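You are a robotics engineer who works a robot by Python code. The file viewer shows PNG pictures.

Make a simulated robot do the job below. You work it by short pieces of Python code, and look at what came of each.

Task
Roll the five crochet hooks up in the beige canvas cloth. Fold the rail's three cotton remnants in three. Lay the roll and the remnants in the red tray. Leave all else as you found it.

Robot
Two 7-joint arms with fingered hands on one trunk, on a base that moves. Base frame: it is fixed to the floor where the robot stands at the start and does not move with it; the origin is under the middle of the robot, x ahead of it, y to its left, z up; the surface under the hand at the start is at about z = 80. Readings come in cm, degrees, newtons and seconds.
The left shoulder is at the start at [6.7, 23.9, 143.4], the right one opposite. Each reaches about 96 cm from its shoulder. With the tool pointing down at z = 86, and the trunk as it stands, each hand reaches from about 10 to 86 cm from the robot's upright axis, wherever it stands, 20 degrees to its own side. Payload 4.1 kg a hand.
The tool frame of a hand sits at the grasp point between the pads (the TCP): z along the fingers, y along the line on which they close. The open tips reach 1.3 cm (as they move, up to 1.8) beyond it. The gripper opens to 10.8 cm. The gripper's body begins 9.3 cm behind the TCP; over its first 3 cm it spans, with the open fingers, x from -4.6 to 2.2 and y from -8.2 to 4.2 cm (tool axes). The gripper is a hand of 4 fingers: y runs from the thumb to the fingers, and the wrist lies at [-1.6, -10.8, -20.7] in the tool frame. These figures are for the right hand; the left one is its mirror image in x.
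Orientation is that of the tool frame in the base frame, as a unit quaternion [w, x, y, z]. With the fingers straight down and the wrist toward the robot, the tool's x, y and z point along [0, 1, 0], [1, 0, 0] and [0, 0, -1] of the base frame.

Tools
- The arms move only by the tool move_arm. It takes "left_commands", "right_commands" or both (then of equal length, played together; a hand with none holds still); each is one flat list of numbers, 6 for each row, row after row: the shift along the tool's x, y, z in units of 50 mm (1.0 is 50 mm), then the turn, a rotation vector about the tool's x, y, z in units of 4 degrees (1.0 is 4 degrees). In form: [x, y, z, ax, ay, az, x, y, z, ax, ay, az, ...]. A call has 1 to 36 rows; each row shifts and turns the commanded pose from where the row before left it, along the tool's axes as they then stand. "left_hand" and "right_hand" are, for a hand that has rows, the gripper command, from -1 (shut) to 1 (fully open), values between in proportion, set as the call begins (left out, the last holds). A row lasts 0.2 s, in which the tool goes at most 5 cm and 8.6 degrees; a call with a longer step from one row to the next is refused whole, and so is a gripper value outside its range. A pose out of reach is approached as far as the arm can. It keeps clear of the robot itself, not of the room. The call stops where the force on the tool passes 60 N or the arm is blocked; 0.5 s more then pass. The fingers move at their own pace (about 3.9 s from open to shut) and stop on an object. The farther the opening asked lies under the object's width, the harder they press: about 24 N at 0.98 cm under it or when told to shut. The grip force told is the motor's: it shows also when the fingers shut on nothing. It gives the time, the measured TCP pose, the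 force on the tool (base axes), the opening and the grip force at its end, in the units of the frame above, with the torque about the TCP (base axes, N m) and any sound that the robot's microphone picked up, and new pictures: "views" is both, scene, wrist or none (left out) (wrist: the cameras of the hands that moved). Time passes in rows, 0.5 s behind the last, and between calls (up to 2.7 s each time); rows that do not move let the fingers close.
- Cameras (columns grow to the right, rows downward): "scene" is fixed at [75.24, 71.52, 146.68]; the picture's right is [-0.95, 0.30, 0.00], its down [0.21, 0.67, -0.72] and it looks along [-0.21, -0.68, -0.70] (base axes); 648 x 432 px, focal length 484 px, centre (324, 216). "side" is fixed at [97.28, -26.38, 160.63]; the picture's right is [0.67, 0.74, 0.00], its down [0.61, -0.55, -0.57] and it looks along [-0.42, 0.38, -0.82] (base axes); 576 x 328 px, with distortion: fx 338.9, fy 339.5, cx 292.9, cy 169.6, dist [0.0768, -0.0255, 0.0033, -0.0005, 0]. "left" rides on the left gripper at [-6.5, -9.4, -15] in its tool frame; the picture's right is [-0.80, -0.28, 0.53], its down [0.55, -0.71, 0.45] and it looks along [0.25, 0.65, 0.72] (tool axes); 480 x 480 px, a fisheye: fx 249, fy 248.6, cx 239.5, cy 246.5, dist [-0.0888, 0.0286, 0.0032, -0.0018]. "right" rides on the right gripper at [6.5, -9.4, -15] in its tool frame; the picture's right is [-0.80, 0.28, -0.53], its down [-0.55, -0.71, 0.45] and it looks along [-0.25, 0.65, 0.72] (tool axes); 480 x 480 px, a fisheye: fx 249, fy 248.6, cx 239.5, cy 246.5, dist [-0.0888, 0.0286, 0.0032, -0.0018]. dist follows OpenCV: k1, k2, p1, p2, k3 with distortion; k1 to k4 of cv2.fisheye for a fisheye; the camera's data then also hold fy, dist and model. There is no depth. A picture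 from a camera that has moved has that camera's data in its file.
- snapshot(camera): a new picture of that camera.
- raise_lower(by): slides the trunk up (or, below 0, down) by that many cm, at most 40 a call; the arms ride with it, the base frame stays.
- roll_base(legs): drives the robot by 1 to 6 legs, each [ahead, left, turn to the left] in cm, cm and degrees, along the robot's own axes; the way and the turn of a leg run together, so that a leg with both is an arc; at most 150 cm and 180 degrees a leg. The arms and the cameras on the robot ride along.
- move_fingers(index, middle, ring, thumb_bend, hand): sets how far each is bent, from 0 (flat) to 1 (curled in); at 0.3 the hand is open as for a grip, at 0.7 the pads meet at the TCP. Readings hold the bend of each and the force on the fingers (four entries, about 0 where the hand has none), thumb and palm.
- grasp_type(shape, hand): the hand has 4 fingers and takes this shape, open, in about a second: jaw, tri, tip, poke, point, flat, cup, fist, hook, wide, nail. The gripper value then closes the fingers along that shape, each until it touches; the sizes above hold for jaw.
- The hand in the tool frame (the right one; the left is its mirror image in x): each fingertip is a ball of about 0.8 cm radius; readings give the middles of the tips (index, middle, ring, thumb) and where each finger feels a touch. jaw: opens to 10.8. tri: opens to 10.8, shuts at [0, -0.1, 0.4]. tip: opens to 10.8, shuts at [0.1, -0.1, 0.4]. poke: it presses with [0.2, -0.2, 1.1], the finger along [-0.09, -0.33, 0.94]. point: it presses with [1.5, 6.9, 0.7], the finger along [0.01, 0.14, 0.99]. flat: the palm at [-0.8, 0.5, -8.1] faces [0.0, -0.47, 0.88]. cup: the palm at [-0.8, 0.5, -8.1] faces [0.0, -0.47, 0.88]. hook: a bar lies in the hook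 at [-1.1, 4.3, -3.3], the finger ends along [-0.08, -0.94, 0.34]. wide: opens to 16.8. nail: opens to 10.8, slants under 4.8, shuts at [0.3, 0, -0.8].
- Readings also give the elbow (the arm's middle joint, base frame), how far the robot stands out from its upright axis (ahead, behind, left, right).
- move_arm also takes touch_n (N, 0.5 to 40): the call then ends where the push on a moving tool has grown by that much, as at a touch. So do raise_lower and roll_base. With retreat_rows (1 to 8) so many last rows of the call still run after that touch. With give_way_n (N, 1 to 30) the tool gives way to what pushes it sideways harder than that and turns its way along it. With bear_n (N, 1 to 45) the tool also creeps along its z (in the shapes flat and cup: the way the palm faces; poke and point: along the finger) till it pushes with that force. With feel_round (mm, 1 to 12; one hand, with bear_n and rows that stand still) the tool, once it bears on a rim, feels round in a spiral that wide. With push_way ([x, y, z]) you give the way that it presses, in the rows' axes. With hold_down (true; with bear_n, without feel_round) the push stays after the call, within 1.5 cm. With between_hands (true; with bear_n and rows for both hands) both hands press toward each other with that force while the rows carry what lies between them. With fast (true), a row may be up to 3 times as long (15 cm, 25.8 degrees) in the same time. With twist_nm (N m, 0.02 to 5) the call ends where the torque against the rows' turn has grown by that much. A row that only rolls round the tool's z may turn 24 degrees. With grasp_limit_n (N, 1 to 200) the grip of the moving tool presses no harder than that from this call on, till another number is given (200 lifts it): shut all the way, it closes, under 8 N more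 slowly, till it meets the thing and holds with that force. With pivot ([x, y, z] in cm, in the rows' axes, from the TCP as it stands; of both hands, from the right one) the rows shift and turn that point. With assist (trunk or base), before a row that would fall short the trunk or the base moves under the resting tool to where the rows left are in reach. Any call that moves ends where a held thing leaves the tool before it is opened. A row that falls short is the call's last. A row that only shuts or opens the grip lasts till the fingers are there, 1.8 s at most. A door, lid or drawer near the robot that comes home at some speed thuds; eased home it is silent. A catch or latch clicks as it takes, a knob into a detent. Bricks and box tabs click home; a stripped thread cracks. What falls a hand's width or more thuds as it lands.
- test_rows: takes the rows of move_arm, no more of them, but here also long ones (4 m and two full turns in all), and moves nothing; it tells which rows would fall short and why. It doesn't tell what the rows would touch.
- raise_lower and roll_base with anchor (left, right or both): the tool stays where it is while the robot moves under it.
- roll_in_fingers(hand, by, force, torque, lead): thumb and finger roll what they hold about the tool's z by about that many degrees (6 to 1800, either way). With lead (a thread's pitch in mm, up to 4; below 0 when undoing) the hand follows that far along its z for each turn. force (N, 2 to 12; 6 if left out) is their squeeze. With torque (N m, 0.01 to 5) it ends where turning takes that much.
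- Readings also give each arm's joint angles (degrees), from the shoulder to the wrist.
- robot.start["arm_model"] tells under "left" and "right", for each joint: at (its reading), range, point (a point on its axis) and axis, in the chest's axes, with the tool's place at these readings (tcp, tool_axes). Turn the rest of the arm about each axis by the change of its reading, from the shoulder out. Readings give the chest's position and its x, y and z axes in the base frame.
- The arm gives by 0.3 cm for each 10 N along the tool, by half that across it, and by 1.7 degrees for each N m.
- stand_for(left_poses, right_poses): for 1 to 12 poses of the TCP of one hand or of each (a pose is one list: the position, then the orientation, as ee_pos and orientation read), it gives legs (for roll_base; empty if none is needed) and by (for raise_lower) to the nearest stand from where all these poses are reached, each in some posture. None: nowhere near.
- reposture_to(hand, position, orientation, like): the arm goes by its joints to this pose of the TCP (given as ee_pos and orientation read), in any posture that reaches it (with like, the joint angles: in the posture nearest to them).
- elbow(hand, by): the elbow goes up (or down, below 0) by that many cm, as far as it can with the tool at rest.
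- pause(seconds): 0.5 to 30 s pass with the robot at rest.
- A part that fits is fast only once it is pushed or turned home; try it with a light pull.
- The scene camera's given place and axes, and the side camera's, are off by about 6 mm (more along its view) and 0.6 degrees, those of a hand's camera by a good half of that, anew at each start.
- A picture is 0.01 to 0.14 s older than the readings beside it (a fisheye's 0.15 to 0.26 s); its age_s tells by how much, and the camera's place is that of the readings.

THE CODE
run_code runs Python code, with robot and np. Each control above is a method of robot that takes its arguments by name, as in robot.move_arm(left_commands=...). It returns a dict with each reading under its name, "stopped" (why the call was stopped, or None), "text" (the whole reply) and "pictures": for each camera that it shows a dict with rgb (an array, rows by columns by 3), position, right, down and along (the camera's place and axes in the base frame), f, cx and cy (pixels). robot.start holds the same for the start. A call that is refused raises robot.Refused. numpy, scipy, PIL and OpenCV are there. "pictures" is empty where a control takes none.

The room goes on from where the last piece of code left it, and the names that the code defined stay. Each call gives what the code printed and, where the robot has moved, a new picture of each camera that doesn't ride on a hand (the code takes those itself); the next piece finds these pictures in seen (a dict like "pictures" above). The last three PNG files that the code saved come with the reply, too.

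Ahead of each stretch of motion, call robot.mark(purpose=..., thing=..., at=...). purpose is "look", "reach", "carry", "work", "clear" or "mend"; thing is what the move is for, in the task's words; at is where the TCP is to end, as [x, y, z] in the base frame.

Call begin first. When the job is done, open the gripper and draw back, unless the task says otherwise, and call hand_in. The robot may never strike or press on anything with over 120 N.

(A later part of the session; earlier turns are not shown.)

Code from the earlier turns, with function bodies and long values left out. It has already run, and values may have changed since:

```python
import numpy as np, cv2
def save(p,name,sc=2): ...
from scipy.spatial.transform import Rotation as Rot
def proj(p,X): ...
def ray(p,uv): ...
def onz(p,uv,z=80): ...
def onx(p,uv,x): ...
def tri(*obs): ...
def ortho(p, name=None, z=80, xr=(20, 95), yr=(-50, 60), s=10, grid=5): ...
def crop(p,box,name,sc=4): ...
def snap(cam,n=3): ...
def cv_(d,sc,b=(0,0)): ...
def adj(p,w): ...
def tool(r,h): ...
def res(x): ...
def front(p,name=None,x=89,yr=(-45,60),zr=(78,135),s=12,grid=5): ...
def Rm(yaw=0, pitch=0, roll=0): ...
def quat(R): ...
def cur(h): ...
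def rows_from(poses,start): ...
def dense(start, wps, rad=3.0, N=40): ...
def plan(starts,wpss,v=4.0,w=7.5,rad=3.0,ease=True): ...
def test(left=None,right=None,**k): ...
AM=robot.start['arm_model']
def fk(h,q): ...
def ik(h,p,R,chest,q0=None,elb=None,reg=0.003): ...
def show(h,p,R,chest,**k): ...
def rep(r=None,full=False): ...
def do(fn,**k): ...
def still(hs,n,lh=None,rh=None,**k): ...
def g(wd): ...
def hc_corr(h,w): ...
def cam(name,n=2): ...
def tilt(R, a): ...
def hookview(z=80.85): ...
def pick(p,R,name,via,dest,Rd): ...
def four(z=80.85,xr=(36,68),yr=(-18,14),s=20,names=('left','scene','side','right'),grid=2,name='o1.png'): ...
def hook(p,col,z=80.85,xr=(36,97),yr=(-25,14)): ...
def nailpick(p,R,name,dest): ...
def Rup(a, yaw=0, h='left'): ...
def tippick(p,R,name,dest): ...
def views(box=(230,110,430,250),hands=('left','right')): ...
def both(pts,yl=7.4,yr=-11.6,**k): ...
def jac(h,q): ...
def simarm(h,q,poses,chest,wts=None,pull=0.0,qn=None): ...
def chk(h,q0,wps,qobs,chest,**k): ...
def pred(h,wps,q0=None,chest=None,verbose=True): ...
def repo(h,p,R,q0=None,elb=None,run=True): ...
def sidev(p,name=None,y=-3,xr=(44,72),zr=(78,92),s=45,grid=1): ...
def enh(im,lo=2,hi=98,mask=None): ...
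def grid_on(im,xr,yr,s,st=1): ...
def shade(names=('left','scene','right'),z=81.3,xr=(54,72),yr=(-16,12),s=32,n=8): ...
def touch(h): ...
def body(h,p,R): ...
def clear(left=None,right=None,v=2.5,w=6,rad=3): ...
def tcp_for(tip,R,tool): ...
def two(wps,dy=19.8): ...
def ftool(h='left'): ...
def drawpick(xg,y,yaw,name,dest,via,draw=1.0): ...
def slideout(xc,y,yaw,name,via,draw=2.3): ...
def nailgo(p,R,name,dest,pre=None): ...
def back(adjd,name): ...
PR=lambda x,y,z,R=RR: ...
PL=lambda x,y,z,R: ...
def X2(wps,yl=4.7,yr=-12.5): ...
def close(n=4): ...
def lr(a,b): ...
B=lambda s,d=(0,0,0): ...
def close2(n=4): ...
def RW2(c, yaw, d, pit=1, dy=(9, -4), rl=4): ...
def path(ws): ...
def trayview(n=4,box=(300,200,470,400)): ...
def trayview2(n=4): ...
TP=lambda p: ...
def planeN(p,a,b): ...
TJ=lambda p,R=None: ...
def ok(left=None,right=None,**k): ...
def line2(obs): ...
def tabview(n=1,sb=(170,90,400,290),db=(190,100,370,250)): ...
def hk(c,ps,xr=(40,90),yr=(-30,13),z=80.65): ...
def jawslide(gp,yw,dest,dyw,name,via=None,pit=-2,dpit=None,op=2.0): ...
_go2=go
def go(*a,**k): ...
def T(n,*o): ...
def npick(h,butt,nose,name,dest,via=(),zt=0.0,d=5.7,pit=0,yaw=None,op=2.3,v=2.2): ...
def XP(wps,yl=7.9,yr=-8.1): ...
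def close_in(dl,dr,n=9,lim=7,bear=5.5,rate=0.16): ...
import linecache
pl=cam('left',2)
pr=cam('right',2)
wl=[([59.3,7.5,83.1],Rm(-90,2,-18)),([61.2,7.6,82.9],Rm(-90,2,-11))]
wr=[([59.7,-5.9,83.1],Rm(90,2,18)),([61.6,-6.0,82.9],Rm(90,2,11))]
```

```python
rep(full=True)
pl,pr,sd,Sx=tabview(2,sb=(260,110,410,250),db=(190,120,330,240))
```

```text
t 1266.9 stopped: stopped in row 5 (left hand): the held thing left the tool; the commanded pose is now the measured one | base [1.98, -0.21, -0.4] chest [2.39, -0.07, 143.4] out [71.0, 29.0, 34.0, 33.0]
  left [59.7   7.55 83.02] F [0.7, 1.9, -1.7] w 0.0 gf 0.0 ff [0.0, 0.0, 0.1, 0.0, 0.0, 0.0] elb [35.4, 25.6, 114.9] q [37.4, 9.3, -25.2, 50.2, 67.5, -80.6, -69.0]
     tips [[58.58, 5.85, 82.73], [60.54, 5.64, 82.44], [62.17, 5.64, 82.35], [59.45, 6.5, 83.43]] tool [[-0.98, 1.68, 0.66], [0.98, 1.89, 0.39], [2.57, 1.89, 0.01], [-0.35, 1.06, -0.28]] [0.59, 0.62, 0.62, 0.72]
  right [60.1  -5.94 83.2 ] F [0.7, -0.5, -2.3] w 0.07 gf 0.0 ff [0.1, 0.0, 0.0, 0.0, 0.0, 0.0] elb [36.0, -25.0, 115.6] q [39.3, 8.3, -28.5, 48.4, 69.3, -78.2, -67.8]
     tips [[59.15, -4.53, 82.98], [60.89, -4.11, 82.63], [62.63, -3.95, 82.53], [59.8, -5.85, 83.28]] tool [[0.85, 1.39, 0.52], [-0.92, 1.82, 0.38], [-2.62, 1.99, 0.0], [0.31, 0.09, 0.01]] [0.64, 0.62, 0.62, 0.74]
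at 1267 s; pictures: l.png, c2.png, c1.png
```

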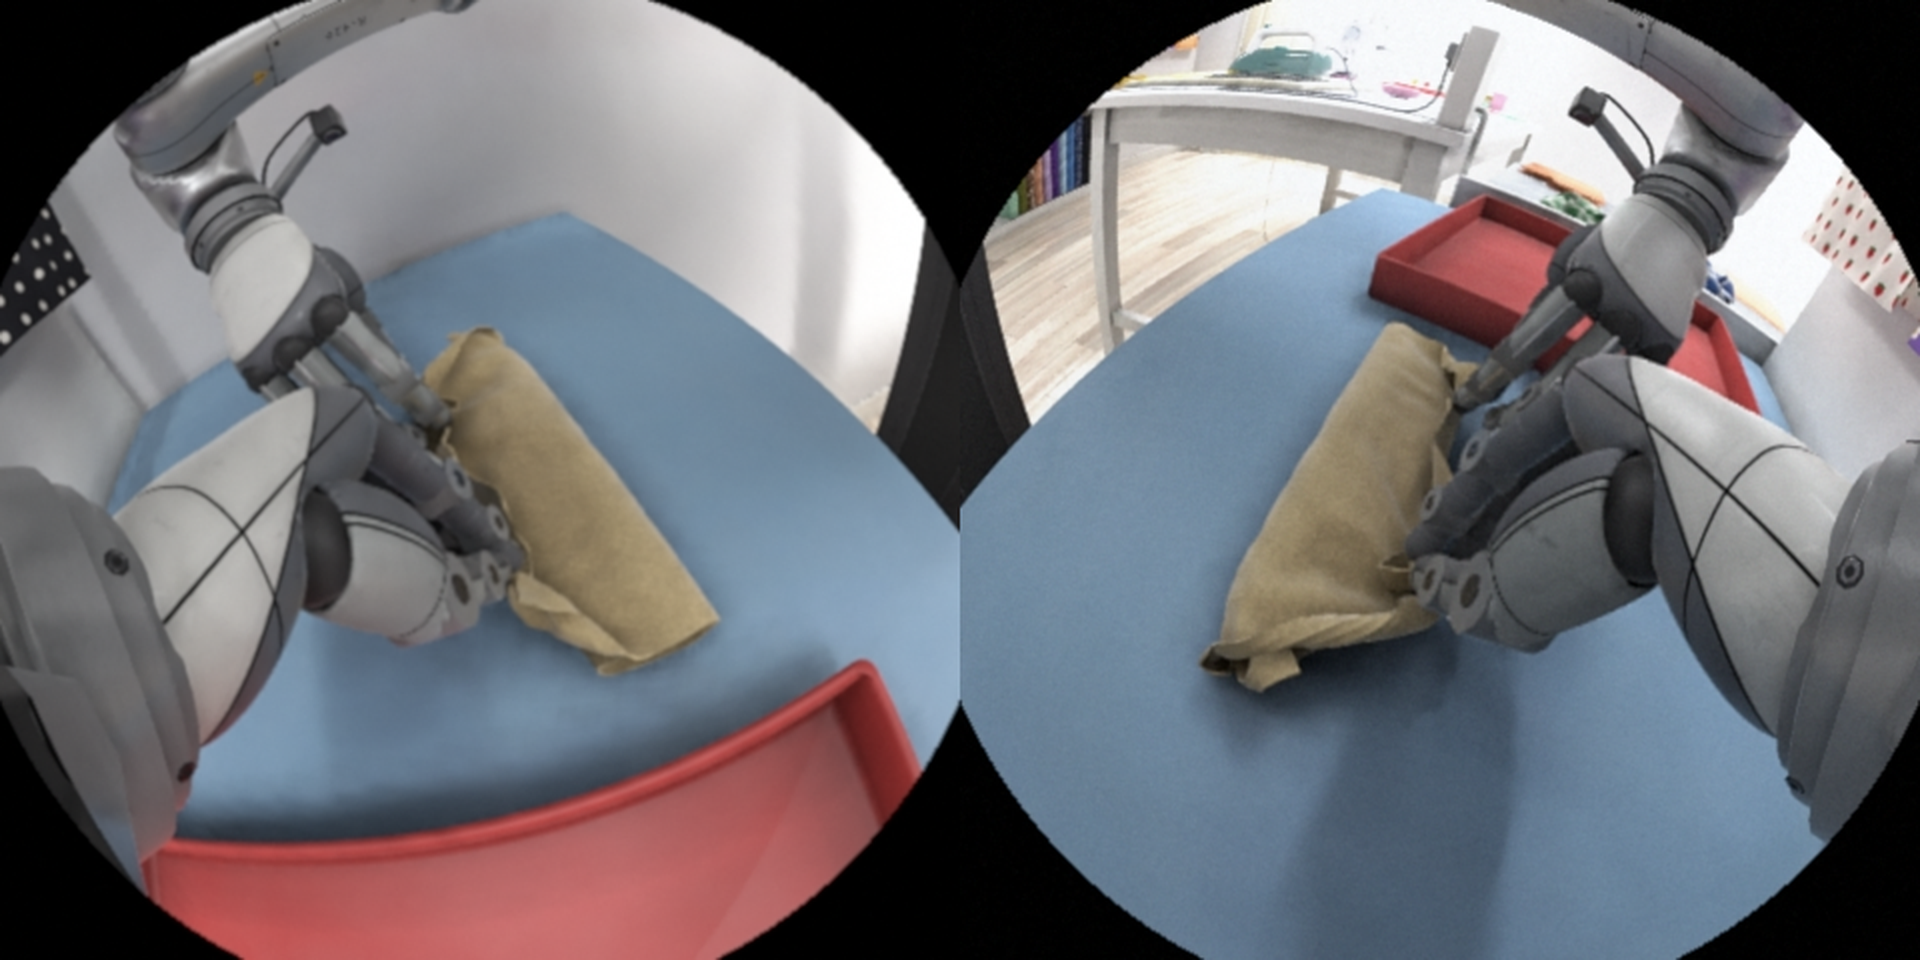

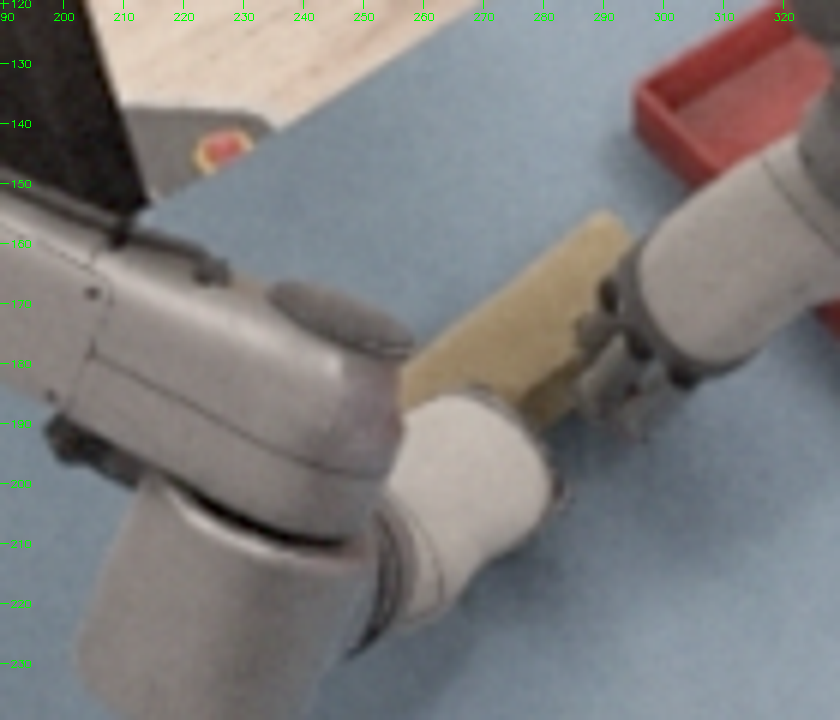

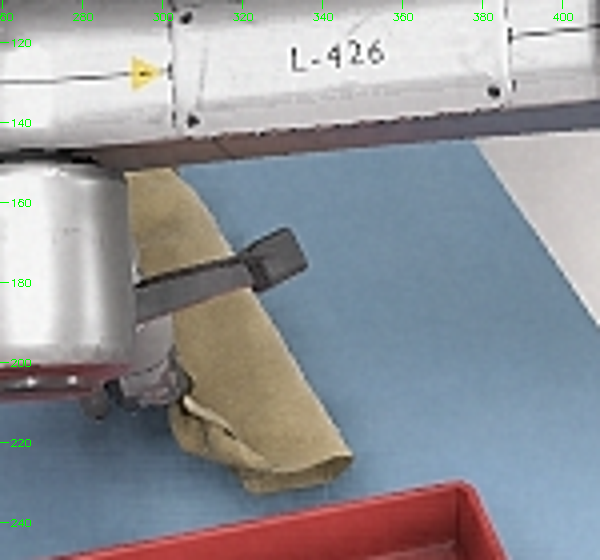

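```python
wl=[([61.5,7.7,82.7],Rm(-90,2,-10))];wr=[([61.8,-6.1,82.8],Rm(90,2,10))]
r=go(left=wl,right=wr,v=0.45,w=2,soft=True) if False else _go2(left=wl,right=wr,v=0.45,w=2)
rep(full=True)
pl,pr,sd,Sx=tabview(2,sb=(260,110,410,250),db=(190,120,330,240))
```

```text
t 1269.2 stopped: None | base [1.98, -0.21, -0.4] chest [2.42, -0.06, 143.4] out [70.0, 29.0, 34.0, 33.0]
  left [61.53  7.74 82.74] F [1.5, 1.5, 0.9] w 0.0 gf 0.1 ff [0.0, 0.0, 0.0, 0.0, 0.0, 0.0] elb [34.7, 26.2, 114.4] q [36.0, 9.9, -25.2, 53.3, 65.4, -76.4, -70.9]
     tips [[60.46, 6.04, 82.33], [62.44, 5.84, 82.25], [64.07, 5.85, 82.35], [61.24, 6.69, 83.12]] tool [[-0.98, 1.68, 0.66], [0.98, 1.89, 0.39], [2.57, 1.89, 0.01], [-0.35, 1.06, -0.28]] [0.59, 0.62, 0.62, 0.72]
  right [61.93 -6.07 82.79] F [-0.1, 0.1, 1.1] w 0.07 gf 0.1 ff [0.1, 0.0, 0.1, 0.1, 0.1, 0.0] elb [35.6, -25.4, 115.2] q [38.4, 8.8, -28.6, 50.4, 67.3, -74.1, -70.2]
     tips [[60.88, -4.55, 82.45], [62.78, -4.24, 82.31], [64.52, -4.08, 82.39], [61.65, -5.89, 82.93]] tool [[0.97, 1.5, 0.57], [-0.92, 1.82, 0.38], [-2.62, 1.99, 0.0], [0.3, 0.18, -0.08]] [0.63, 0.62, 0.62, 0.75]
at 1269 s; pictures: scene, side, l.png, c2.png, c1.png
```

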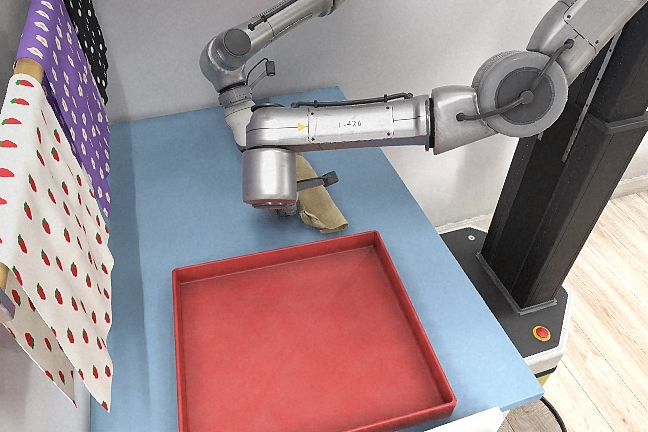

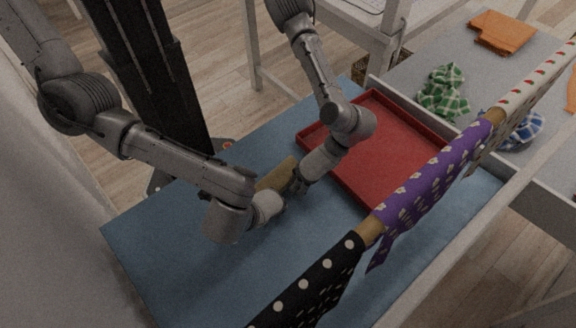

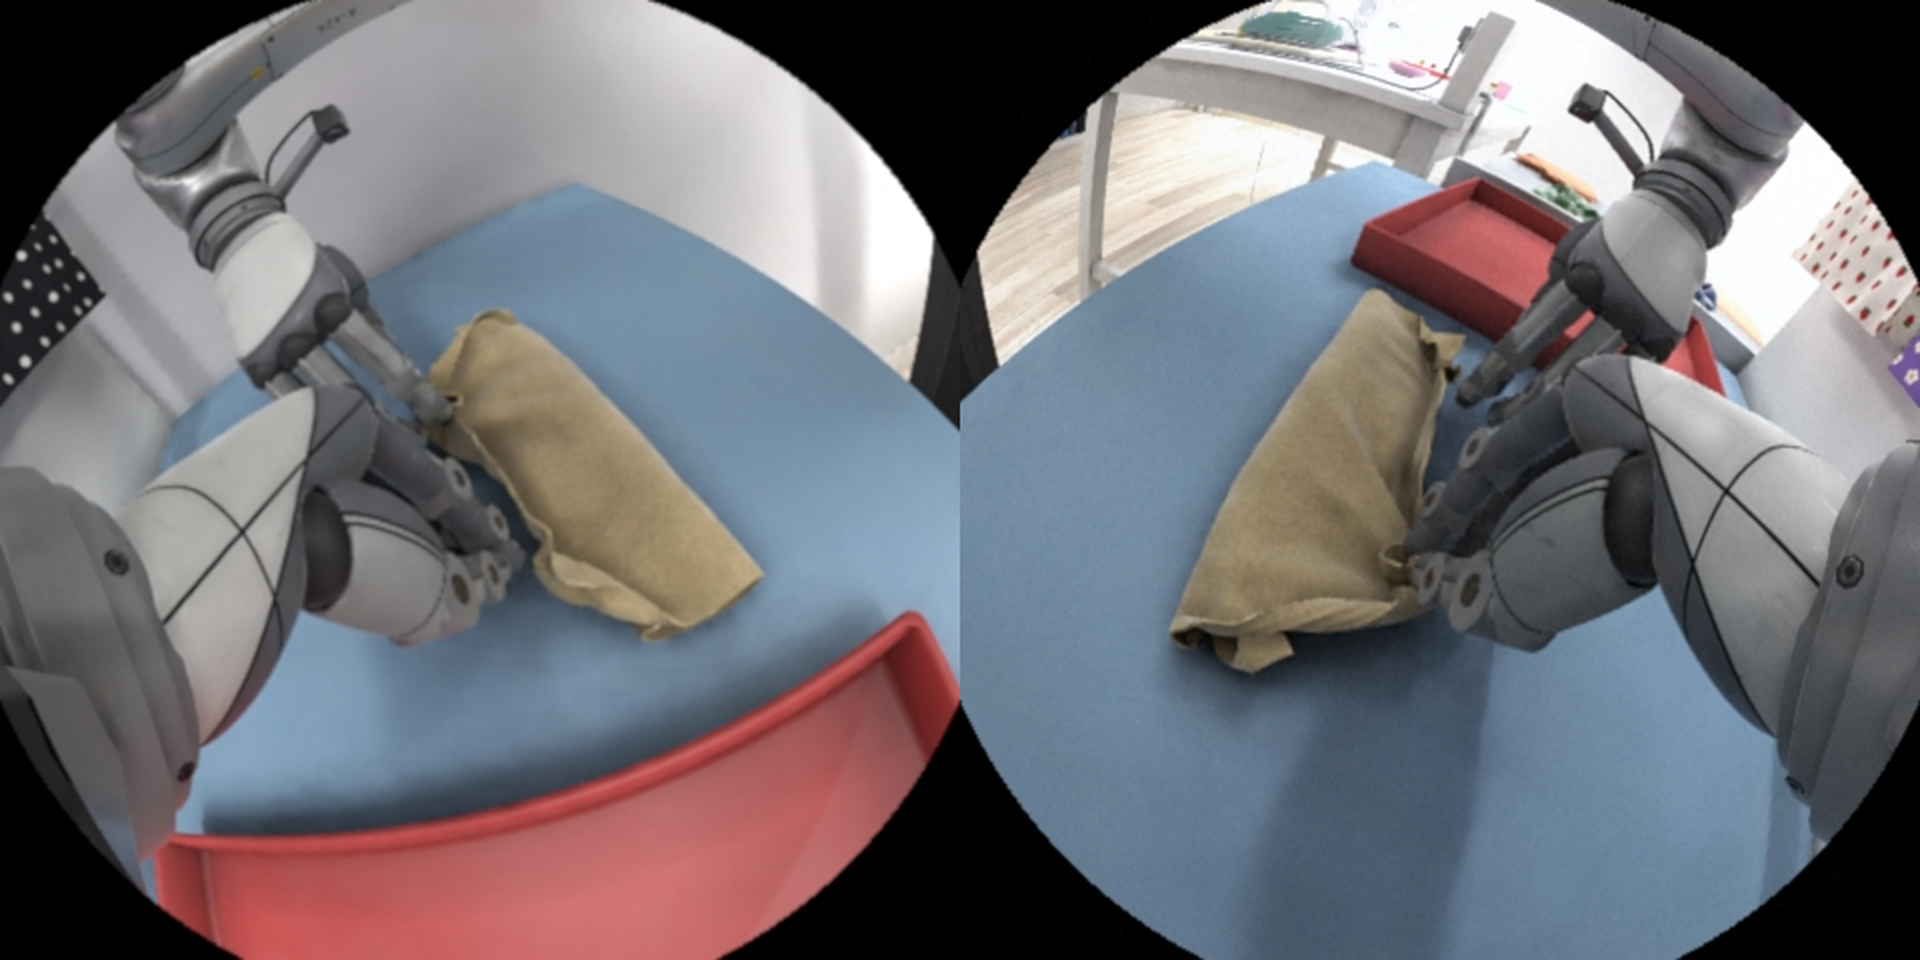

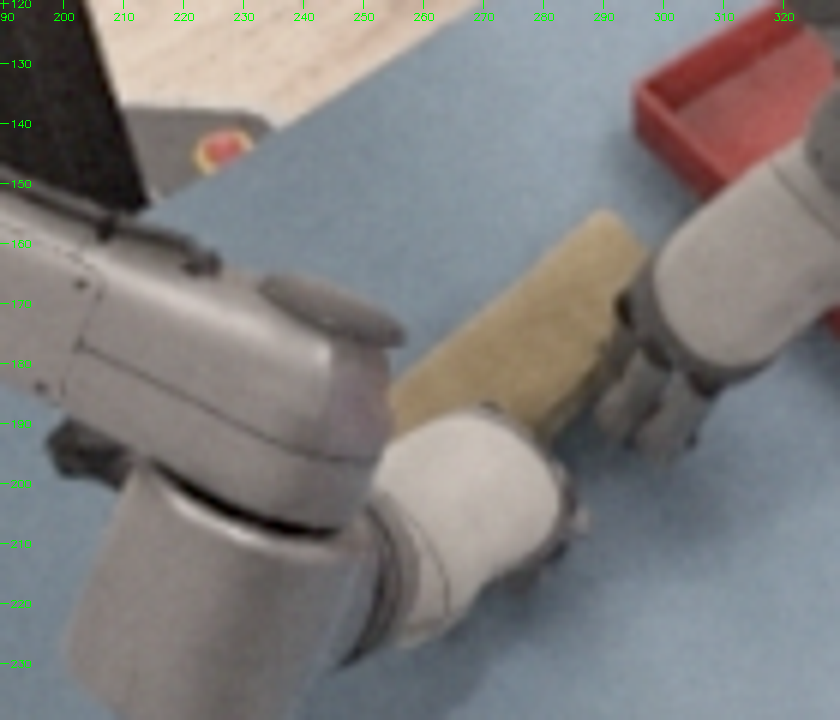

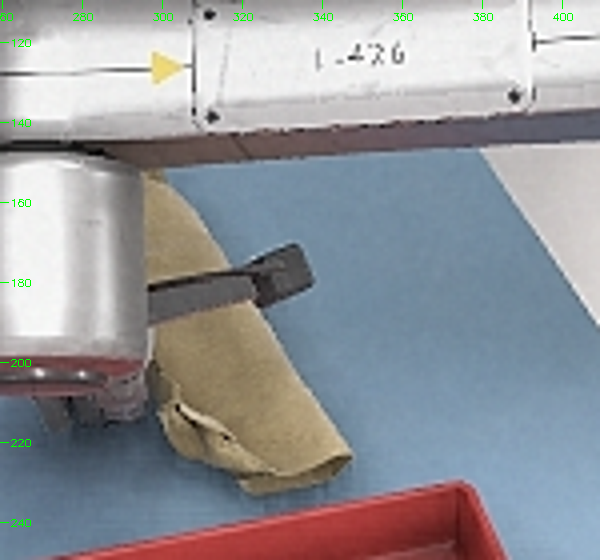

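```python
robot.mark(purpose='clear',thing='beige canvas cloth',at=[62.5,9.0,88.0])
pL,QL=cur('left');pR,QR=cur('right')
go(left=[(pL+[0.3,0.5,0.3],QL)],right=[(pR+[0.1,-0.5,0.1],QR)],lh=g(2.6),rh=g(2.6),v=0.15,hold=2);rep(full=True)
pr=cam('right',1);crop(pr,(150,230,300,350),'c1.png',6)
```

```text
t 1271.6 stopped: None | base [1.98, -0.21, -0.4] chest [2.4, -0.08, 143.4] out [70.0, 29.0, 35.0, 34.0]
  left [61.85  8.21 82.98] F [1.8, 0.6, 0.0] w 2.35 gf 0.0 ff [0.0, 0.1, 0.0, 0.0, 0.0, 0.0] elb [34.9, 26.4, 114.6] q [36.5, 10.2, -25.0, 52.8, 65.8, -76.7, -71.3]
     tips [[60.97, 6.13, 82.84], [62.85, 6.21, 82.46], [64.47, 6.12, 82.61], [61.93, 10.32, 82.45]] tool [[-0.84, 2.07, 0.37], [1.08, 1.99, 0.41], [2.64, 2.09, -0.02], [0.17, -2.13, 0.43]] [0.6, 0.6, 0.61, 0.62]
  right [62.02 -6.6  82.87] F [-0.4, -1.1, -1.8] w 2.73 gf 0.0 ff [0.0, 0.0, 0.0, 0.0, 0.1, 0.0] elb [35.6, -25.7, 115.3] q [38.4, 9.2, -28.4, 50.6, 67.5, -74.3, -70.5]
     tips [[61.06, -4.45, 82.72], [63.01, -4.45, 82.36], [64.64, -4.52, 82.49], [62.04, -8.71, 82.5]] tool [[0.92, 2.14, 0.39], [-1.07, 2.14, 0.4], [-2.65, 2.08, -0.01], [-0.08, -2.12, 0.29]] [0.61, 0.6, 0.6, 0.6]
at 1272 s; pictures: scene, side, c1.png
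```

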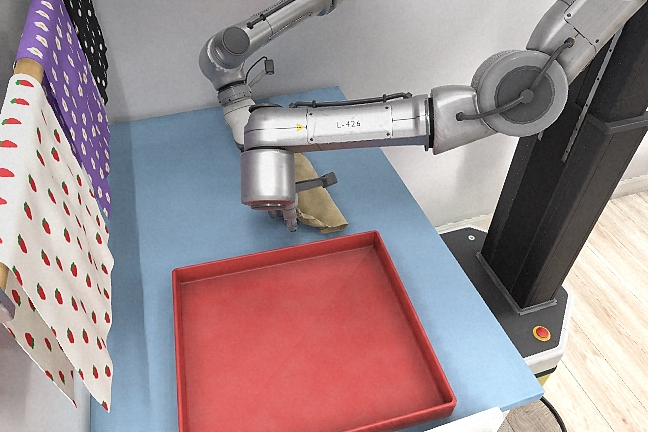

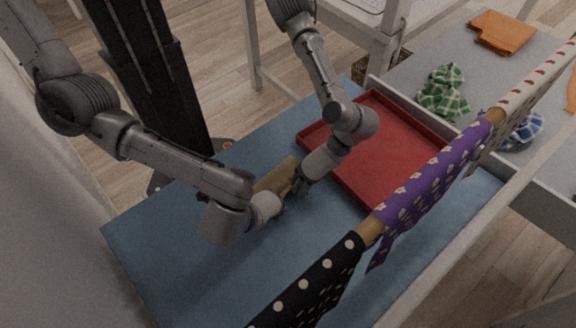

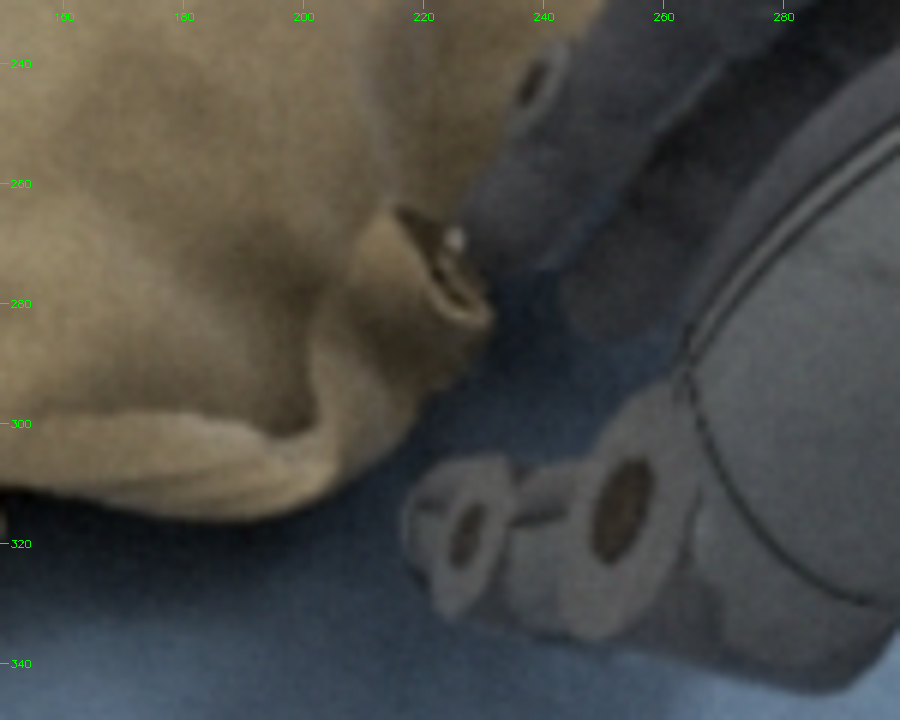

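```python
pL,QL=cur('left');pR,QR=cur('right')
wl=[(pL+[1.2,0.3,0.8],Rm(-90,2,-6)),([63.5,9.5,90],Rm(-90,2,8))];wr=[(pR+[1.2,-0.2,0.8],Rm(90,2,6)),([63.5,-7.5,90],Rm(90,2,-8))]
go(left=wl,right=wr,v=1.6,w=4,rad=1);rep()
pl,pr,sd,Sx=tabview(2,sb=(260,110,410,250),db=(190,120,330,240))
```

```text
t 1273.4 stopped: None | base [1.98, -0.21, -0.4] chest [2.36, -0.08, 143.4] out [66.0, 29.0, 40.0, 39.0]
  left [63.46  9.53 90.05] F [0.7, 0.3, 0.2] w 2.35 gf 0.1 ff [0.1, 0.1, 0.1, 0.0, 0.0, 0.1] elb [29.1, 31.6, 111.3] q [25.8, 16.1, -24.6, 83.6, 56.1, -73.9, -65.0]
  right [63.43 -7.51 90.05] F [1.3, 0.7, -2.5] w 2.73 gf 0.2 ff [0.0, 0.0, 0.0, 0.0, 0.0, 0.0] elb [29.7, -31.4, 111.7] q [27.4, 15.8, -28.3, 82.9, 56.6, -71.3, -62.6]
at 1273 s; pictures: scene, side, l.png, c2.png, c1.png
```

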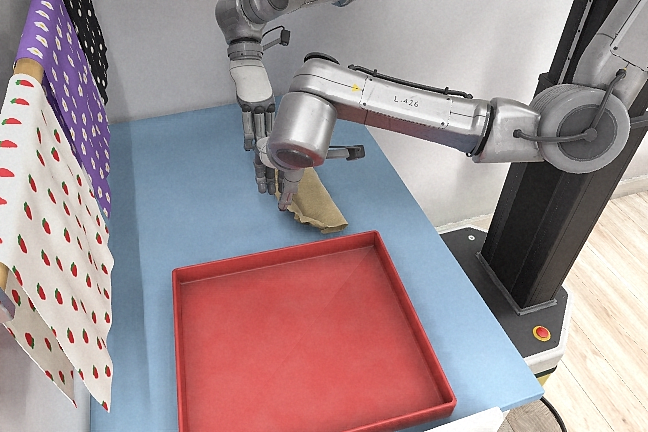

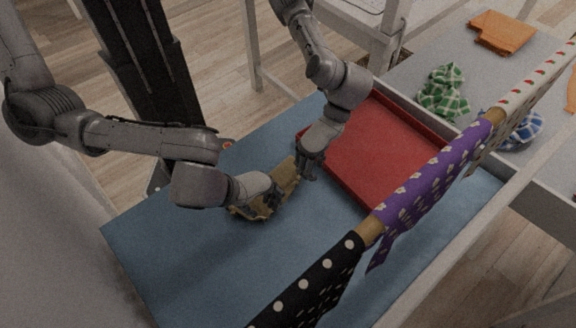

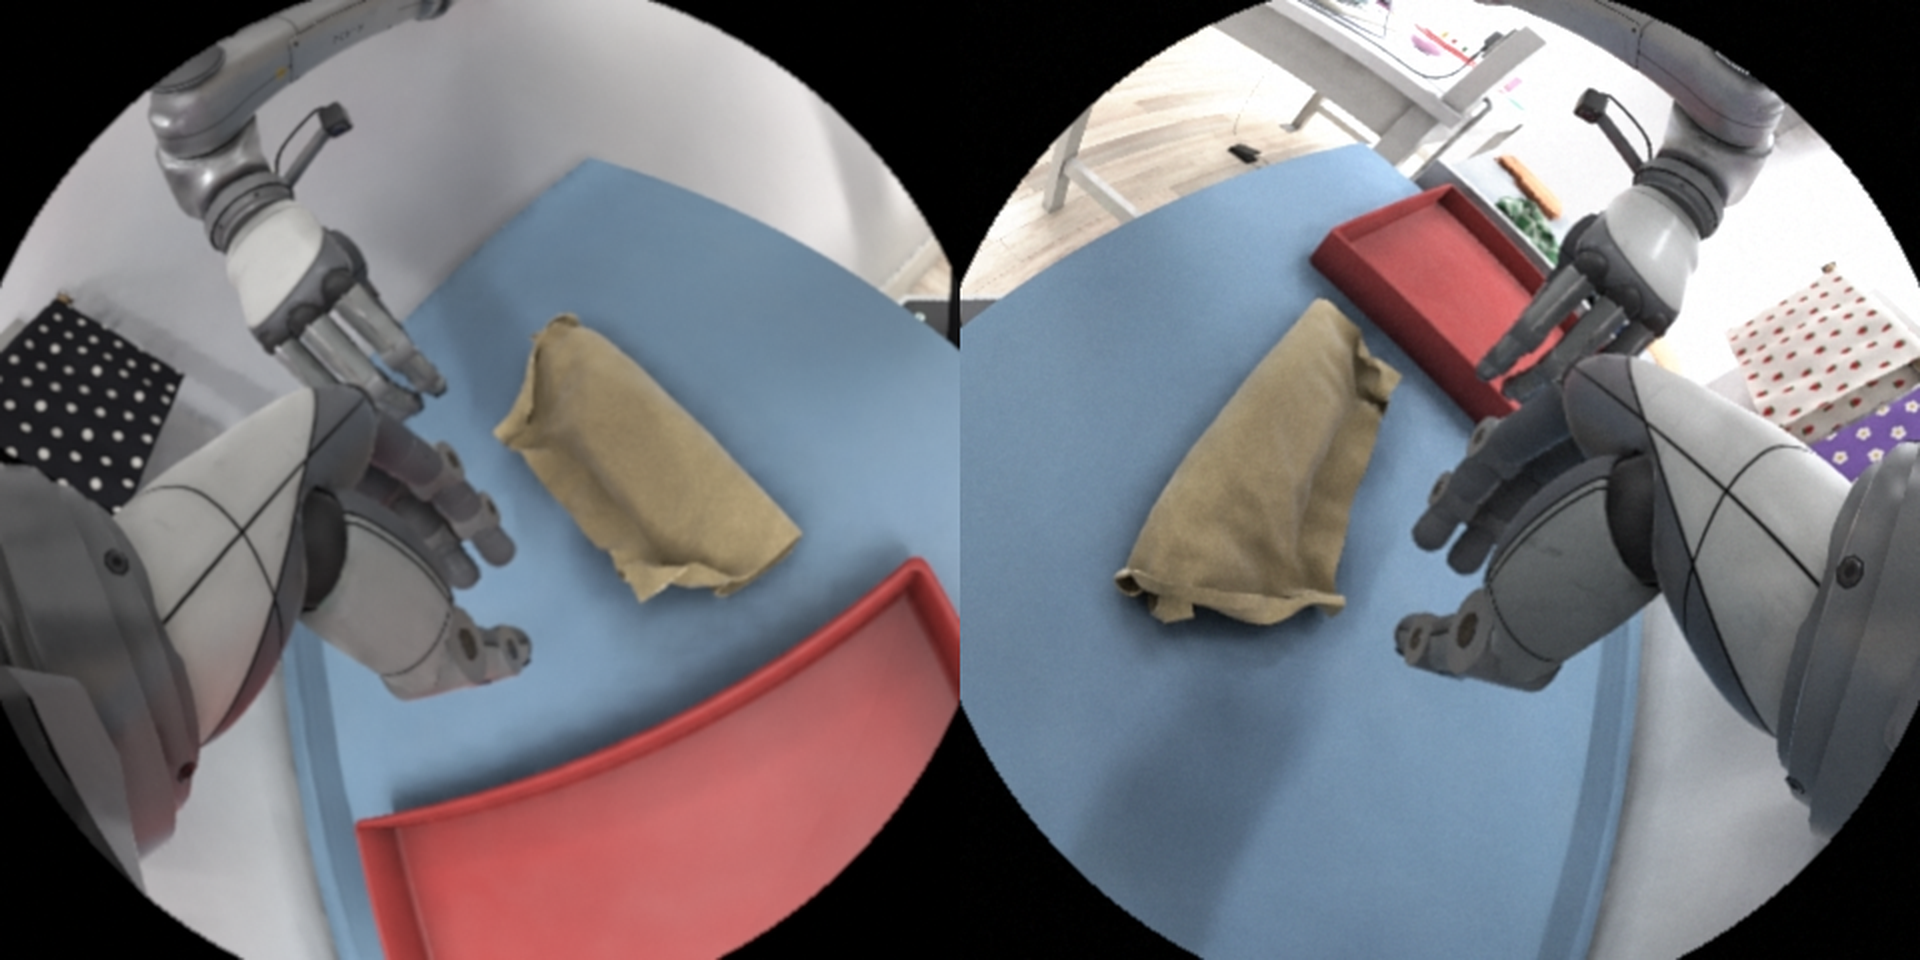

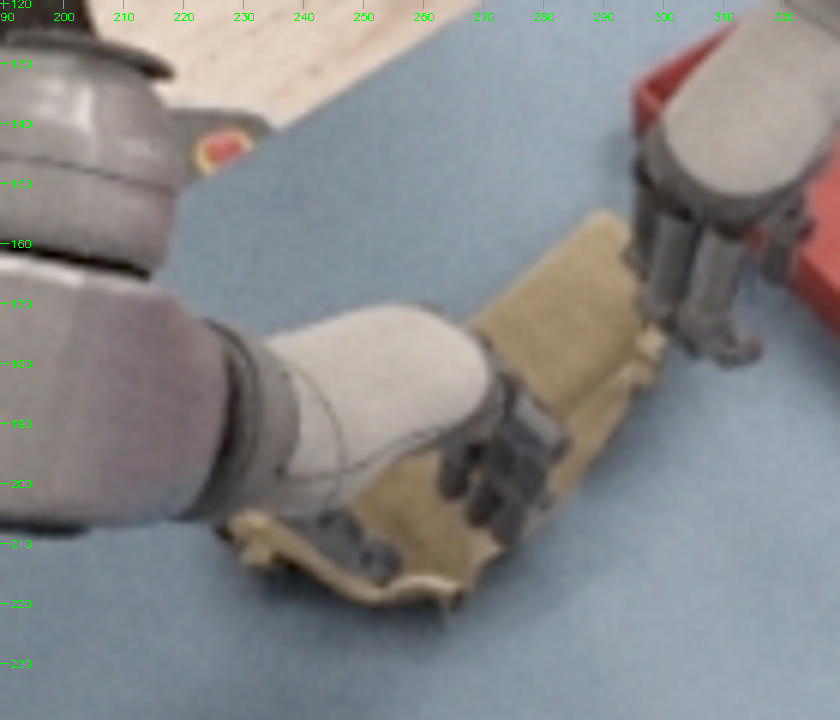

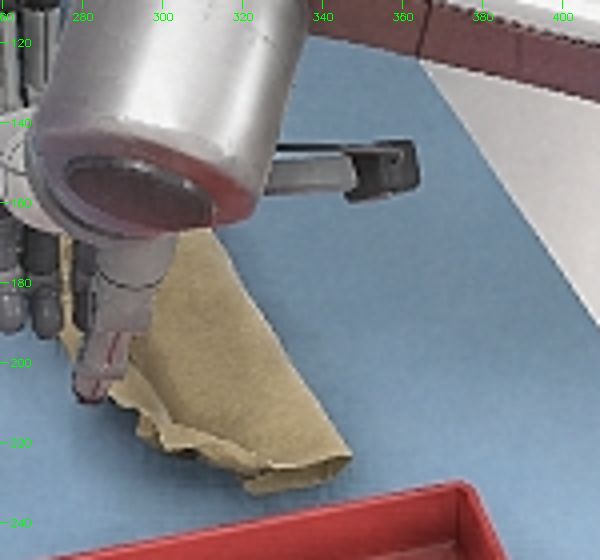

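```python
def ikbest(h,p,R,chest,n=10,seed=0,q0=None):
    rg=np.array(AM[h]['range']);rs=np.random.RandomState(seed);out=[]
    qs=[np.array([30,10,-20,70,100,30,0.]),np.array([30,10,-20,70,0,30,160.]),np.array([30,10,-20,70,0,30,-160.]),np.array([30,10,-20,70,-100,30,0.]),np.array([30,10,-20,70,150,-30,0.]),np.array([30,10,-20,70,-150,-30,0.]),np.array([30,10,-20,70,90,-30,-90.]),np.array([30,10,-20,70,90,30,90.])]
    for q in qs:
        s,e,pts=ik(h,np.array(p,float),R,np.array(chest,float),q0=q)
        if e<0.15: out.append((s.round(0),pts[3].round(0)))
    return out
ch=[10,0,143.4]
for nm,p,R in [('G',(88.5,23.5,102.3),Rup(45)),('H',(80,23,126),Rup(-40)),('F3',(65,23,84),Rup(-50)),('Gk',(88.5,-31.8,102.3),Rup(45))]:
    print(nm)
    for o in ikbest('right',p,R,ch): print('  ',o)
```

```text
G
H
   (array([  87.,  -21.,  -28.,   38.,   30., -100., -122.]), array([ 48.,   1., 139.]))
   (array([  98.,  -12.,  -42.,   18., -128.,   88.,   45.]), array([ 51.,  -2., 146.]))
   (array([  94.,  -14.,  -21.,   22., -150.,   92.,   43.]), array([ 51.,  -2., 144.]))
   (array([  94.,   -9.,  -62.,   46.,   68.,  -91., -109.]), array([ 52.,  -4., 144.]))
F3
Gk
   (array([ 24.,   5.,  23.,  53., 141., -26.,  36.]), array([ 35., -27., 110.]))
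   (array([ 24.,   6.,  -3.,  49.,  19.,  27., 169.]), array([ 36., -26., 110.]))
   (array([  29.,   -3.,   23.,   39.,  -23.,   34., -170.]), array([ 38., -21., 111.]))
   (array([  30.,   23.,  -29.,   35., -135.,  -39.,   -3.]), array([ 39., -36., 114.]))
   (array([ 24.,  10.,  13.,  48., 162., -27.,  23.]), array([ 36., -30., 110.]))
   (array([  27.,   20.,  -14.,   38., -154.,  -35.,    2.]), array([ 38., -34., 113.]))
   (array([  29.,   -3.,   23.,   39.,  -23.,   34., -170.]), array([ 38., -21., 111.]))
   (array([ 26.,  23., -37.,  59.,  79.,  36., 140.]), array([ 37., -36., 113.]))
at 1273 s; pictures: none, as the robot has not moved
```

```python
def ikb(h,p,R,bx,hd,cz,q0,by=0,elb=None):
    Z=Rot.from_euler('z',hd,degrees=True)
    q,e,pts=ik(h,Z.inv().apply(np.array(p,float)-[bx,by,0]),Z.inv()*R,np.array([0.2,0,cz]),q0=q0,elb=elb)
    return q,e,Z.apply(pts)+[bx,by,0]
qa=np.array([50,0,-20,50,150,-20,30.]);qb=np.array([50,0,-20,50,30,-60,-140.]);qc=np.array([50,0,-20,50,-150,60,40.]);qd=np.array([50,0,-20,50,-30,30,-160.])
for bx,hd in [(10,0),(10,10),(10,20),(6,15)]:
  for cz in (130,120,112):
    o=[]
    for nm,p,R in [('G',(88.5,23.5,102.3),Rup(45)),('Gy',(88.5,23.5,102.3),Rup(45,20)),('H',(80,23,126),Rup(-40)),('F2',(80,23,97),Rup(-40)),('F3',(65,23,84),Rup(-45))]:
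        es=[ikb('right',p,R,bx,hd,cz,q) for q in (qa,qb,qc,qd)]
        b=min(es,key=lambda x:round(x[1],1));o.append('%s %.1f q4=%d'%(nm,b[1],b[0][3]))
    print(bx,hd,cz,' | '.join(o))
```

```text
10 0 130 G 3.6 q4=28 | Gy 0.0 q4=28 | H 0.0 q4=14 | F2 0.0 q4=30 | F3 0.0 q4=57
10 0 120 G 0.4 q4=29 | Gy 0.0 q4=59 | H 1.5 q4=20 | F2 0.0 q4=38 | F3 0.0 q4=69
10 0 112 G 0.0 q4=50 | Gy 0.0 q4=67 | H 3.8 q4=20 | F2 0.0 q4=38 | F3 0.0 q4=77
10 10 130 G 1.2 q4=4 | Gy 0.0 q4=31 | H 0.0 q4=59 | F2 0.0 q4=52 | F3 0.0 q4=67
10 10 120 G 0.0 q4=58 | Gy 0.0 q4=72 | H 0.0 q4=23 | F2 0.0 q4=57 | F3 0.0 q4=79
10 10 112 G 0.0 q4=68 | Gy 0.0 q4=79 | H 1.0 q4=21 | F2 0.0 q4=61 | F3 0.0 q4=90
10 20 130 G 0.0 q4=30 | Gy 0.0 q4=66 | H 0.0 q4=54 | F2 0.0 q4=68 | F3 0.0 q4=82
10 20 120 G 0.0 q4=73 | Gy 0.0 q4=82 | H 0.0 q4=41 | F2 0.0 q4=76 | F3 0.0 q4=94
10 20 112 G 0.0 q4=82 | Gy 0.0 q4=89 | H 0.0 q4=51 | F2 0.0 q4=80 | F3 0.0 q4=102
6 15 130 G 0.8 q4=20 | Gy 0.0 q4=44 | H 0.0 q4=54 | F2 0.0 q4=48 | F3 0.0 q4=68
6 15 120 G 0.0 q4=55 | Gy 0.0 q4=68 | H 0.0 q4=35 | F2 0.0 q4=54 | F3 0.0 q4=76
6 15 112 G 0.0 q4=66 | Gy 0.0 q4=76 | H 1.6 q4=21 | F2 0.0 q4=54 | F3 0.0 q4=89
at 1273 s; pictures: none, as the robot has not moved
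```

```python
def keyposes(yc,h,yt=33.0,xf=77.5,yawr=12,yawl=0,d=10.3):
    s=1 if h=='left' else -1;yw=yawl if h=='left' else yawr
    K=[((78,yc,98.5),45,yw),((88.5,yc,102.3),45,yw),((76,yc,108),30,yw),((68,yc,124),10,yw),((66,yc,140),5,yw),((72,yt,133),0,yw),((xf,yt,125),-5,yw),((xf-15,yt,110),-20,yw),((xf,yt,96),-30,yw),((xf-15,yt,84),-50,yw)]
    return [(np.array(p,float)+[0,s*d,0],Rup(a,y)) for p,a,y in K]
from scipy.spatial.transform import Slerp
def trace(h,K,bx,hd,cz,q0,n=4,by=0,verbose=True):
    q=np.array(q0,float);rows=[];E=0;rg=np.array(AM[h]['range']);mg=999;jump=0;ey=[];ez=[]
    for i,(p,R) in enumerate(K):
        for t in ([1] if i==0 else np.linspace(0,1,n+1)[1:]):
            pp=p if i==0 else K[i-1][0]+(p-K[i-1][0])*t
            RR_=R if i==0 else Slerp([0,1],Rot.concatenate([K[i-1][1],R]))(t)
            qn,e,pts=ikb(h,pp,RR_,bx,hd,cz,q,by=by)
            if i: jump=max(jump,abs(qn-q).max())
            q=qn;E=max(E,e);ey.append(pts[3][1]);ez.append(pts[3][2])
        rows.append((q.round(0),round(e,1),pts[3].round(0)))
    if verbose:
        for r in rows: print('    ',r)
    return round(E,1),round(jump),round(min(ey),1),round(max(ey),1),round(min(ez),1),rows
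B={'A':[40,0,-10,70,150,-25,30],'B':[40,0,-10,70,-20,30,-160],'C':[40,0,-10,70,-150,-30,-10],'D':[40,0,-10,70,20,30,160],'E':[40,0,-10,70,-70,30,-110],'F':[40,0,-10,70,-110,-30,-70]}
for h in ('right','left'):
  for k,q in B.items():
    o=trace(h,keyposes(33.8,h),10,0,122,q,verbose=False);print(h,k,o[:5],o[5][1][0],o[5][6][0],o[5][-1][0])
```

```text
right A (np.float64(9.9), 21, np.float64(-8.0), np.float64(0.3), np.float64(90.5)) [ 52. -21. -28.  49. 100.  37.  88.] [ 75. -21.  -8.  82. 162. 107.  22.] [ 24. -21. -33.  91. 162. 110.  24.]
right B (np.float64(5.0), 24, np.float64(-8.1), np.float64(1.4), np.float64(94.0)) [ 60. -19. -48.  19. -87. -44. -50.] [  78.  -20.  -28.   77.   -0. -106. -134.] [  46.  -21.  -49.   73.   23. -109. -120.]
right C (np.float64(5.0), 25, np.float64(-6.4), np.float64(1.4), np.float64(93.5)) [  58.  -21.  -32.   19. -104.  -41.  -50.] [  78.  -20.  -28.   77.   -0. -106. -134.] [  46.  -21.  -49.   73.   23. -109. -120.]
right D (np.float64(9.9), 21, np.float64(-8.0), np.float64(0.3), np.float64(90.5)) [ 52. -21. -28.  49. 100.  37.  88.] [ 75. -21.  -8.  82. 162. 107.  22.] [ 24. -21. -33.  91. 162. 110.  24.]
right E (np.float64(5.0), 25, np.float64(-6.4), np.float64(1.4), np.float64(93.5)) [  58.  -21.  -32.   19. -104.  -41.  -50.] [  78.  -20.  -28.   77.   -0. -106. -134.] [  46.  -21.  -49.   73.   23. -109. -120.]
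right F (np.float64(5.0), 25, np.float64(-6.4), np.float64(1.4), np.float64(93.5)) [  58.  -21.  -32.   19. -104.  -41.  -50.] [  78.  -20.  -28.   77.   -0. -106. -134.] [  46.  -21.  -49.   73.   23. -109. -120.]
left A (np.float64(19.5), 127, np.float64(46.1), np.float64(60.2), np.float64(92.3)) [ 20.  41.  -6.  86. 162.   8.  59.] [-19. 145.   6. 107. 155. -12. 170.] [-64. 145.  19. 110. 149. -19. 170.]
left B (np.float64(4.3), 26, np.float64(36.2), np.float64(61.9), np.float64(86.1)) [  20.   20.    1.   79.  -14.   -1. -146.] [  44.   82.  -21.  122.   64.  -76. -131.] [ -64.  145.   20.  122.   84.  -22. -120.]
left C (np.float64(0.0), 14, np.float64(46.6), np.float64(59.3), np.float64(92.1)) [  21.   40.   -6.   73. -138.   -5.   -1.] [  42.   66.    4.  101. -120.   92.   19.] [  13.   56.   -8.  100. -122.   99.   17.]
left D (np.float64(11.7), 18, np.float64(29.3), np.float64(34.2), np.float64(85.6)) [ 20.  16.   7.  87.  26. -11. 169.] [  52.   15.   26.  114.    7. -113.  170.] [  11.    8.   14.  112.    5. -113.  170.]
left E (np.float64(0.0), 38, np.float64(32.5), np.float64(55.8), np.float64(85.4)) [  22.   15.   15.   70.  -67.   13. -102.] [  43.   56.   13.  102. -128.  102.   13.] [  12.   47.    2.  101. -131.  107.   11.]
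left F (np.float64(4.3), 34, np.float64(47.2), np.float64(61.7), np.float64(95.6)) [  23.   46.  -21.   70. -107.  -15.  -22.] [ -20.  141.    8.  118.   71.  -19. -106.] [ -64.  145.   20.  122.   84.  -22. -120.]
at 1273 s; pictures: none, as the robot has not moved
```

```python
def keyposes(yc,h,yt=33.0,xf=78,yg=0,yd=0,d=10.3,zt=140,xp=68):
    s=1 if h=='left' else -1
    K=[((80,yc,99),40,yg),((88.5,yc,102.3),40,yg),((77,yc,108),35,yg),((70,yc,124),25,yg),((xp,yc,zt),20,yg),((73,yt,131),15,yd),((xf,yt,125),10,yd),((xf-15,yt,110),0,yd),((xf,yt,96),-10,yd),((xf-15,yt,85.5),-20,yd)]
    return [(np.array(p,float)+[0,s*d,0],Rup(a,y)) for p,a,y in K]
rgs={h:np.array(AM[h]['range']) for h in('left','right')}
def summ(h,o):
    Q=np.array([r[0] for r in o[5]]);m=np.minimum(Q-rgs[h][:,0],rgs[h][:,1]-Q).min(0)
    return 'E %.1f jump %d elb y %.0f..%.0f zmin %.0f marg %s'%(o[0],o[1],o[2],o[3],o[4],m.astype(int))
for cz in (128,121):
  for h,yws in (('right',[(15,15)]),('left',[(-15,-15),(0,0)])):
    for yg,yd in yws:
      for k in 'BCE':
        o=trace(h,keyposes(33.8,h,yg=yg,yd=yd),10,0,cz,B[k],n=3,verbose=False);print(cz,h,yg,k,summ(h,o),o[5][1][0],o[5][-1][0])
```

```text
128 right 15 B E 0.0 jump 28 elb y -10..-1 zmin 96 marg [93  2 82  9 77 12 39] [ 61. -20. -54.  11. -87. -40. -41.] [  27.  -15.  -65.   79.  -10.  -85. -120.]
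128 right 15 C E 0.0 jump 28 elb y -10..-1 zmin 96 marg [93  2 82  9 52 12 39] [  59.  -21.  -35.   11. -107.  -38.  -41.] [  27.  -15.  -65.   79.  -10.  -85. -120.]
128 right 15 E E 0.0 jump 28 elb y -10..-1 zmin 96 marg [93  2 82  9 57 12 39] [  59.  -21.  -36.   11. -107.  -38.  -41.] [  27.  -15.  -65.   79.  -10.  -85. -120.]
128 left -15 B E 9.8 jump 81 elb y 44..62 zmin 96 marg [ 2  2 98 13  2 85 38] [  19.   35.  -14.   68.  -10.   15. -133.] [ -64.  145.   18.  115. -162.    9.  107.]
128 left -15 C E 9.8 jump 81 elb y 49..62 zmin 108 marg [  2   2 104  19   2  79  63] [  30.   56.  -36.   64. -147.  -21.   32.] [ -64.  145.   18.  115. -162.    9.  107.]
128 left -15 E E 0.0 jump 34 elb y 37..62 zmin 93 marg [ 48  42 117  24  43  62  68] [  22.   22.   13.   59.  -61.   31. -104.] [  -7.   60.   -8.  102. -121.   50.   -3.]
128 left 0 B E 0.0 jump 14 elb y 36..62 zmin 92 marg [ 51  41 113   2 117  48  25] [  18.   20.    0.   74.  -14.    0. -147.] [  -3.   64.  -34.  121.   21.  -54. -125.]
128 left 0 C E 0.0 jump 15 elb y 46..58 zmin 97 marg [ 58  58 118  14  23  32 150] [  20.   39.  -10.   69. -139.   -6.    1.] [  -8.   44.    4.  109. -140.   66.    9.]
128 left 0 E E 10.4 jump 27 elb y 32..62 zmin 92 marg [  2   2 120   7  97  65  62] [  21.   14.   16.   66.  -66.   14. -105.] [-64. 145.   2. 115. -39. -16.  -8.]
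121 right 15 B E 0.0 jump 21 elb y -8..0 zmin 90 marg [86  2 85 31 79  6 37] [ 54. -17. -39.  33. -84. -36. -68.] [  31.  -17.  -62.   86.   -9.  -95. -123.]
121 right 15 C E 0.0 jump 22 elb y -8..0 zmin 90 marg [86  2 85 31 70  6 37] [ 52. -19. -30.  33. -93. -33. -68.] [  31.  -17.  -62.   86.   -9.  -95. -123.]
121 right 15 E E 0.0 jump 22 elb y -8..0 zmin 90 marg [86  2 85 31 70  6 37] [ 52. -19. -30.  33. -93. -33. -68.] [  31.  -17.  -62.   86.   -9.  -95. -123.]
121 left -15 B E 3.6 jump 109 elb y 48..62 zmin 92 marg [ 2  2 94  6  2 75 30] [  20.   42.  -17.   79.   -4.    6. -130.] [ -64.  145.   21.  115. -162.   11.  108.]
121 left -15 C E 3.6 jump 64 elb y 49..62 zmin 104 marg [  2   2 109  25   2  72  63] [  31.   62.  -36.   72. -140.  -15.   30.] [ -64.  145.   21.  115. -162.   11.  108.]
121 left -15 E E 0.0 jump 36 elb y 42..62 zmin 88 marg [ 49  50 119  23  47  57  85] [ 21.  29.   7.  68. -66.  25. -87.] [  -6.   67.   -5.  109. -117.   54.    3.]
121 left 0 B E 4.1 jump 49 elb y 39..61 zmin 87 marg [  2   2 125   2 107  43  27] [  19.   26.   -3.   84.   -9.  -11. -145.] [-64. 145.   3. 117. -33. -20. -14.]
121 left 0 C E 0.0 jump 14 elb y 46..58 zmin 91 marg [ 60  58 118  13  23  25 151] [  20.   38.   -1.   78. -136.    6.   -6.] [  -6.   46.    9.  116. -136.   76.   11.]
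121 left 0 E E 0.0 jump 16 elb y 32..48 zmin 85 marg [ 64  33 104  11  12   2 103] [  22.   15.   23.   75. -104.   21.  -68.] [  -2.   21.   27.  118. -148.   92.  -12.]
at 1273 s; pictures: none, as the robot has not moved
```

```python
Sx=cam('scene',2);sd=cam('side',6)
print(tri((Sx,(542,333)),(sd,(227,144))))
crop(Sx,(420,200,648,432),'c1.png',4)
q=dict(sd);q['rgb']=np.clip((sd['rgb']/255.)**0.7*300,0,255).astype(np.uint8);crop(q,(120,0,450,210),'c2.png',4)
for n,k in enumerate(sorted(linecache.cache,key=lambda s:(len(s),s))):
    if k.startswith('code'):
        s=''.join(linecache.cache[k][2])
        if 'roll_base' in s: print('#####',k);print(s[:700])
```

```text
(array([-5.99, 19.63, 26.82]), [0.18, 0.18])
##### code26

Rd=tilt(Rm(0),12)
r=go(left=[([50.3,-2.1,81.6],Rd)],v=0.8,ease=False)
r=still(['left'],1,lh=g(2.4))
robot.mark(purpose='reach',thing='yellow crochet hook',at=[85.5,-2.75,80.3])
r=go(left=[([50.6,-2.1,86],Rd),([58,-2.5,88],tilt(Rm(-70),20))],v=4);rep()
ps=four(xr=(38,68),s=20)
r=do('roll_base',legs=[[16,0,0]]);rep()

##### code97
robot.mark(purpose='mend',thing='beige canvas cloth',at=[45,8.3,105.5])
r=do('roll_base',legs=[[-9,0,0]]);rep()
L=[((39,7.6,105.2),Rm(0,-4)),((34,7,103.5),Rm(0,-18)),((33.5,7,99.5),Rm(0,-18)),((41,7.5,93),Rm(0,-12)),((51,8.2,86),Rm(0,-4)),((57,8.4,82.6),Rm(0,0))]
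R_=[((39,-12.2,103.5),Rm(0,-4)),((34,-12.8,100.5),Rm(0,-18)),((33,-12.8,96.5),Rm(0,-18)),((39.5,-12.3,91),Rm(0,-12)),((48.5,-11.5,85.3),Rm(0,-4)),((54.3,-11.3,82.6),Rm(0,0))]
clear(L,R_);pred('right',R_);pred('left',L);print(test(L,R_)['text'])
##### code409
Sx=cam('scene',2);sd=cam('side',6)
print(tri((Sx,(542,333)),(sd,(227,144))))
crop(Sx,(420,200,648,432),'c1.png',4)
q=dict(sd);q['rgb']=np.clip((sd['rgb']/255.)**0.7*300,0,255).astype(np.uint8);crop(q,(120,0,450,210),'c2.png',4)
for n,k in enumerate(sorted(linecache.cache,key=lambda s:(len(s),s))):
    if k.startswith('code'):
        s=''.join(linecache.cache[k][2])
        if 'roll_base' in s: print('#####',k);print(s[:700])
at 1273 s; pictures: c1.png, c2.png
```

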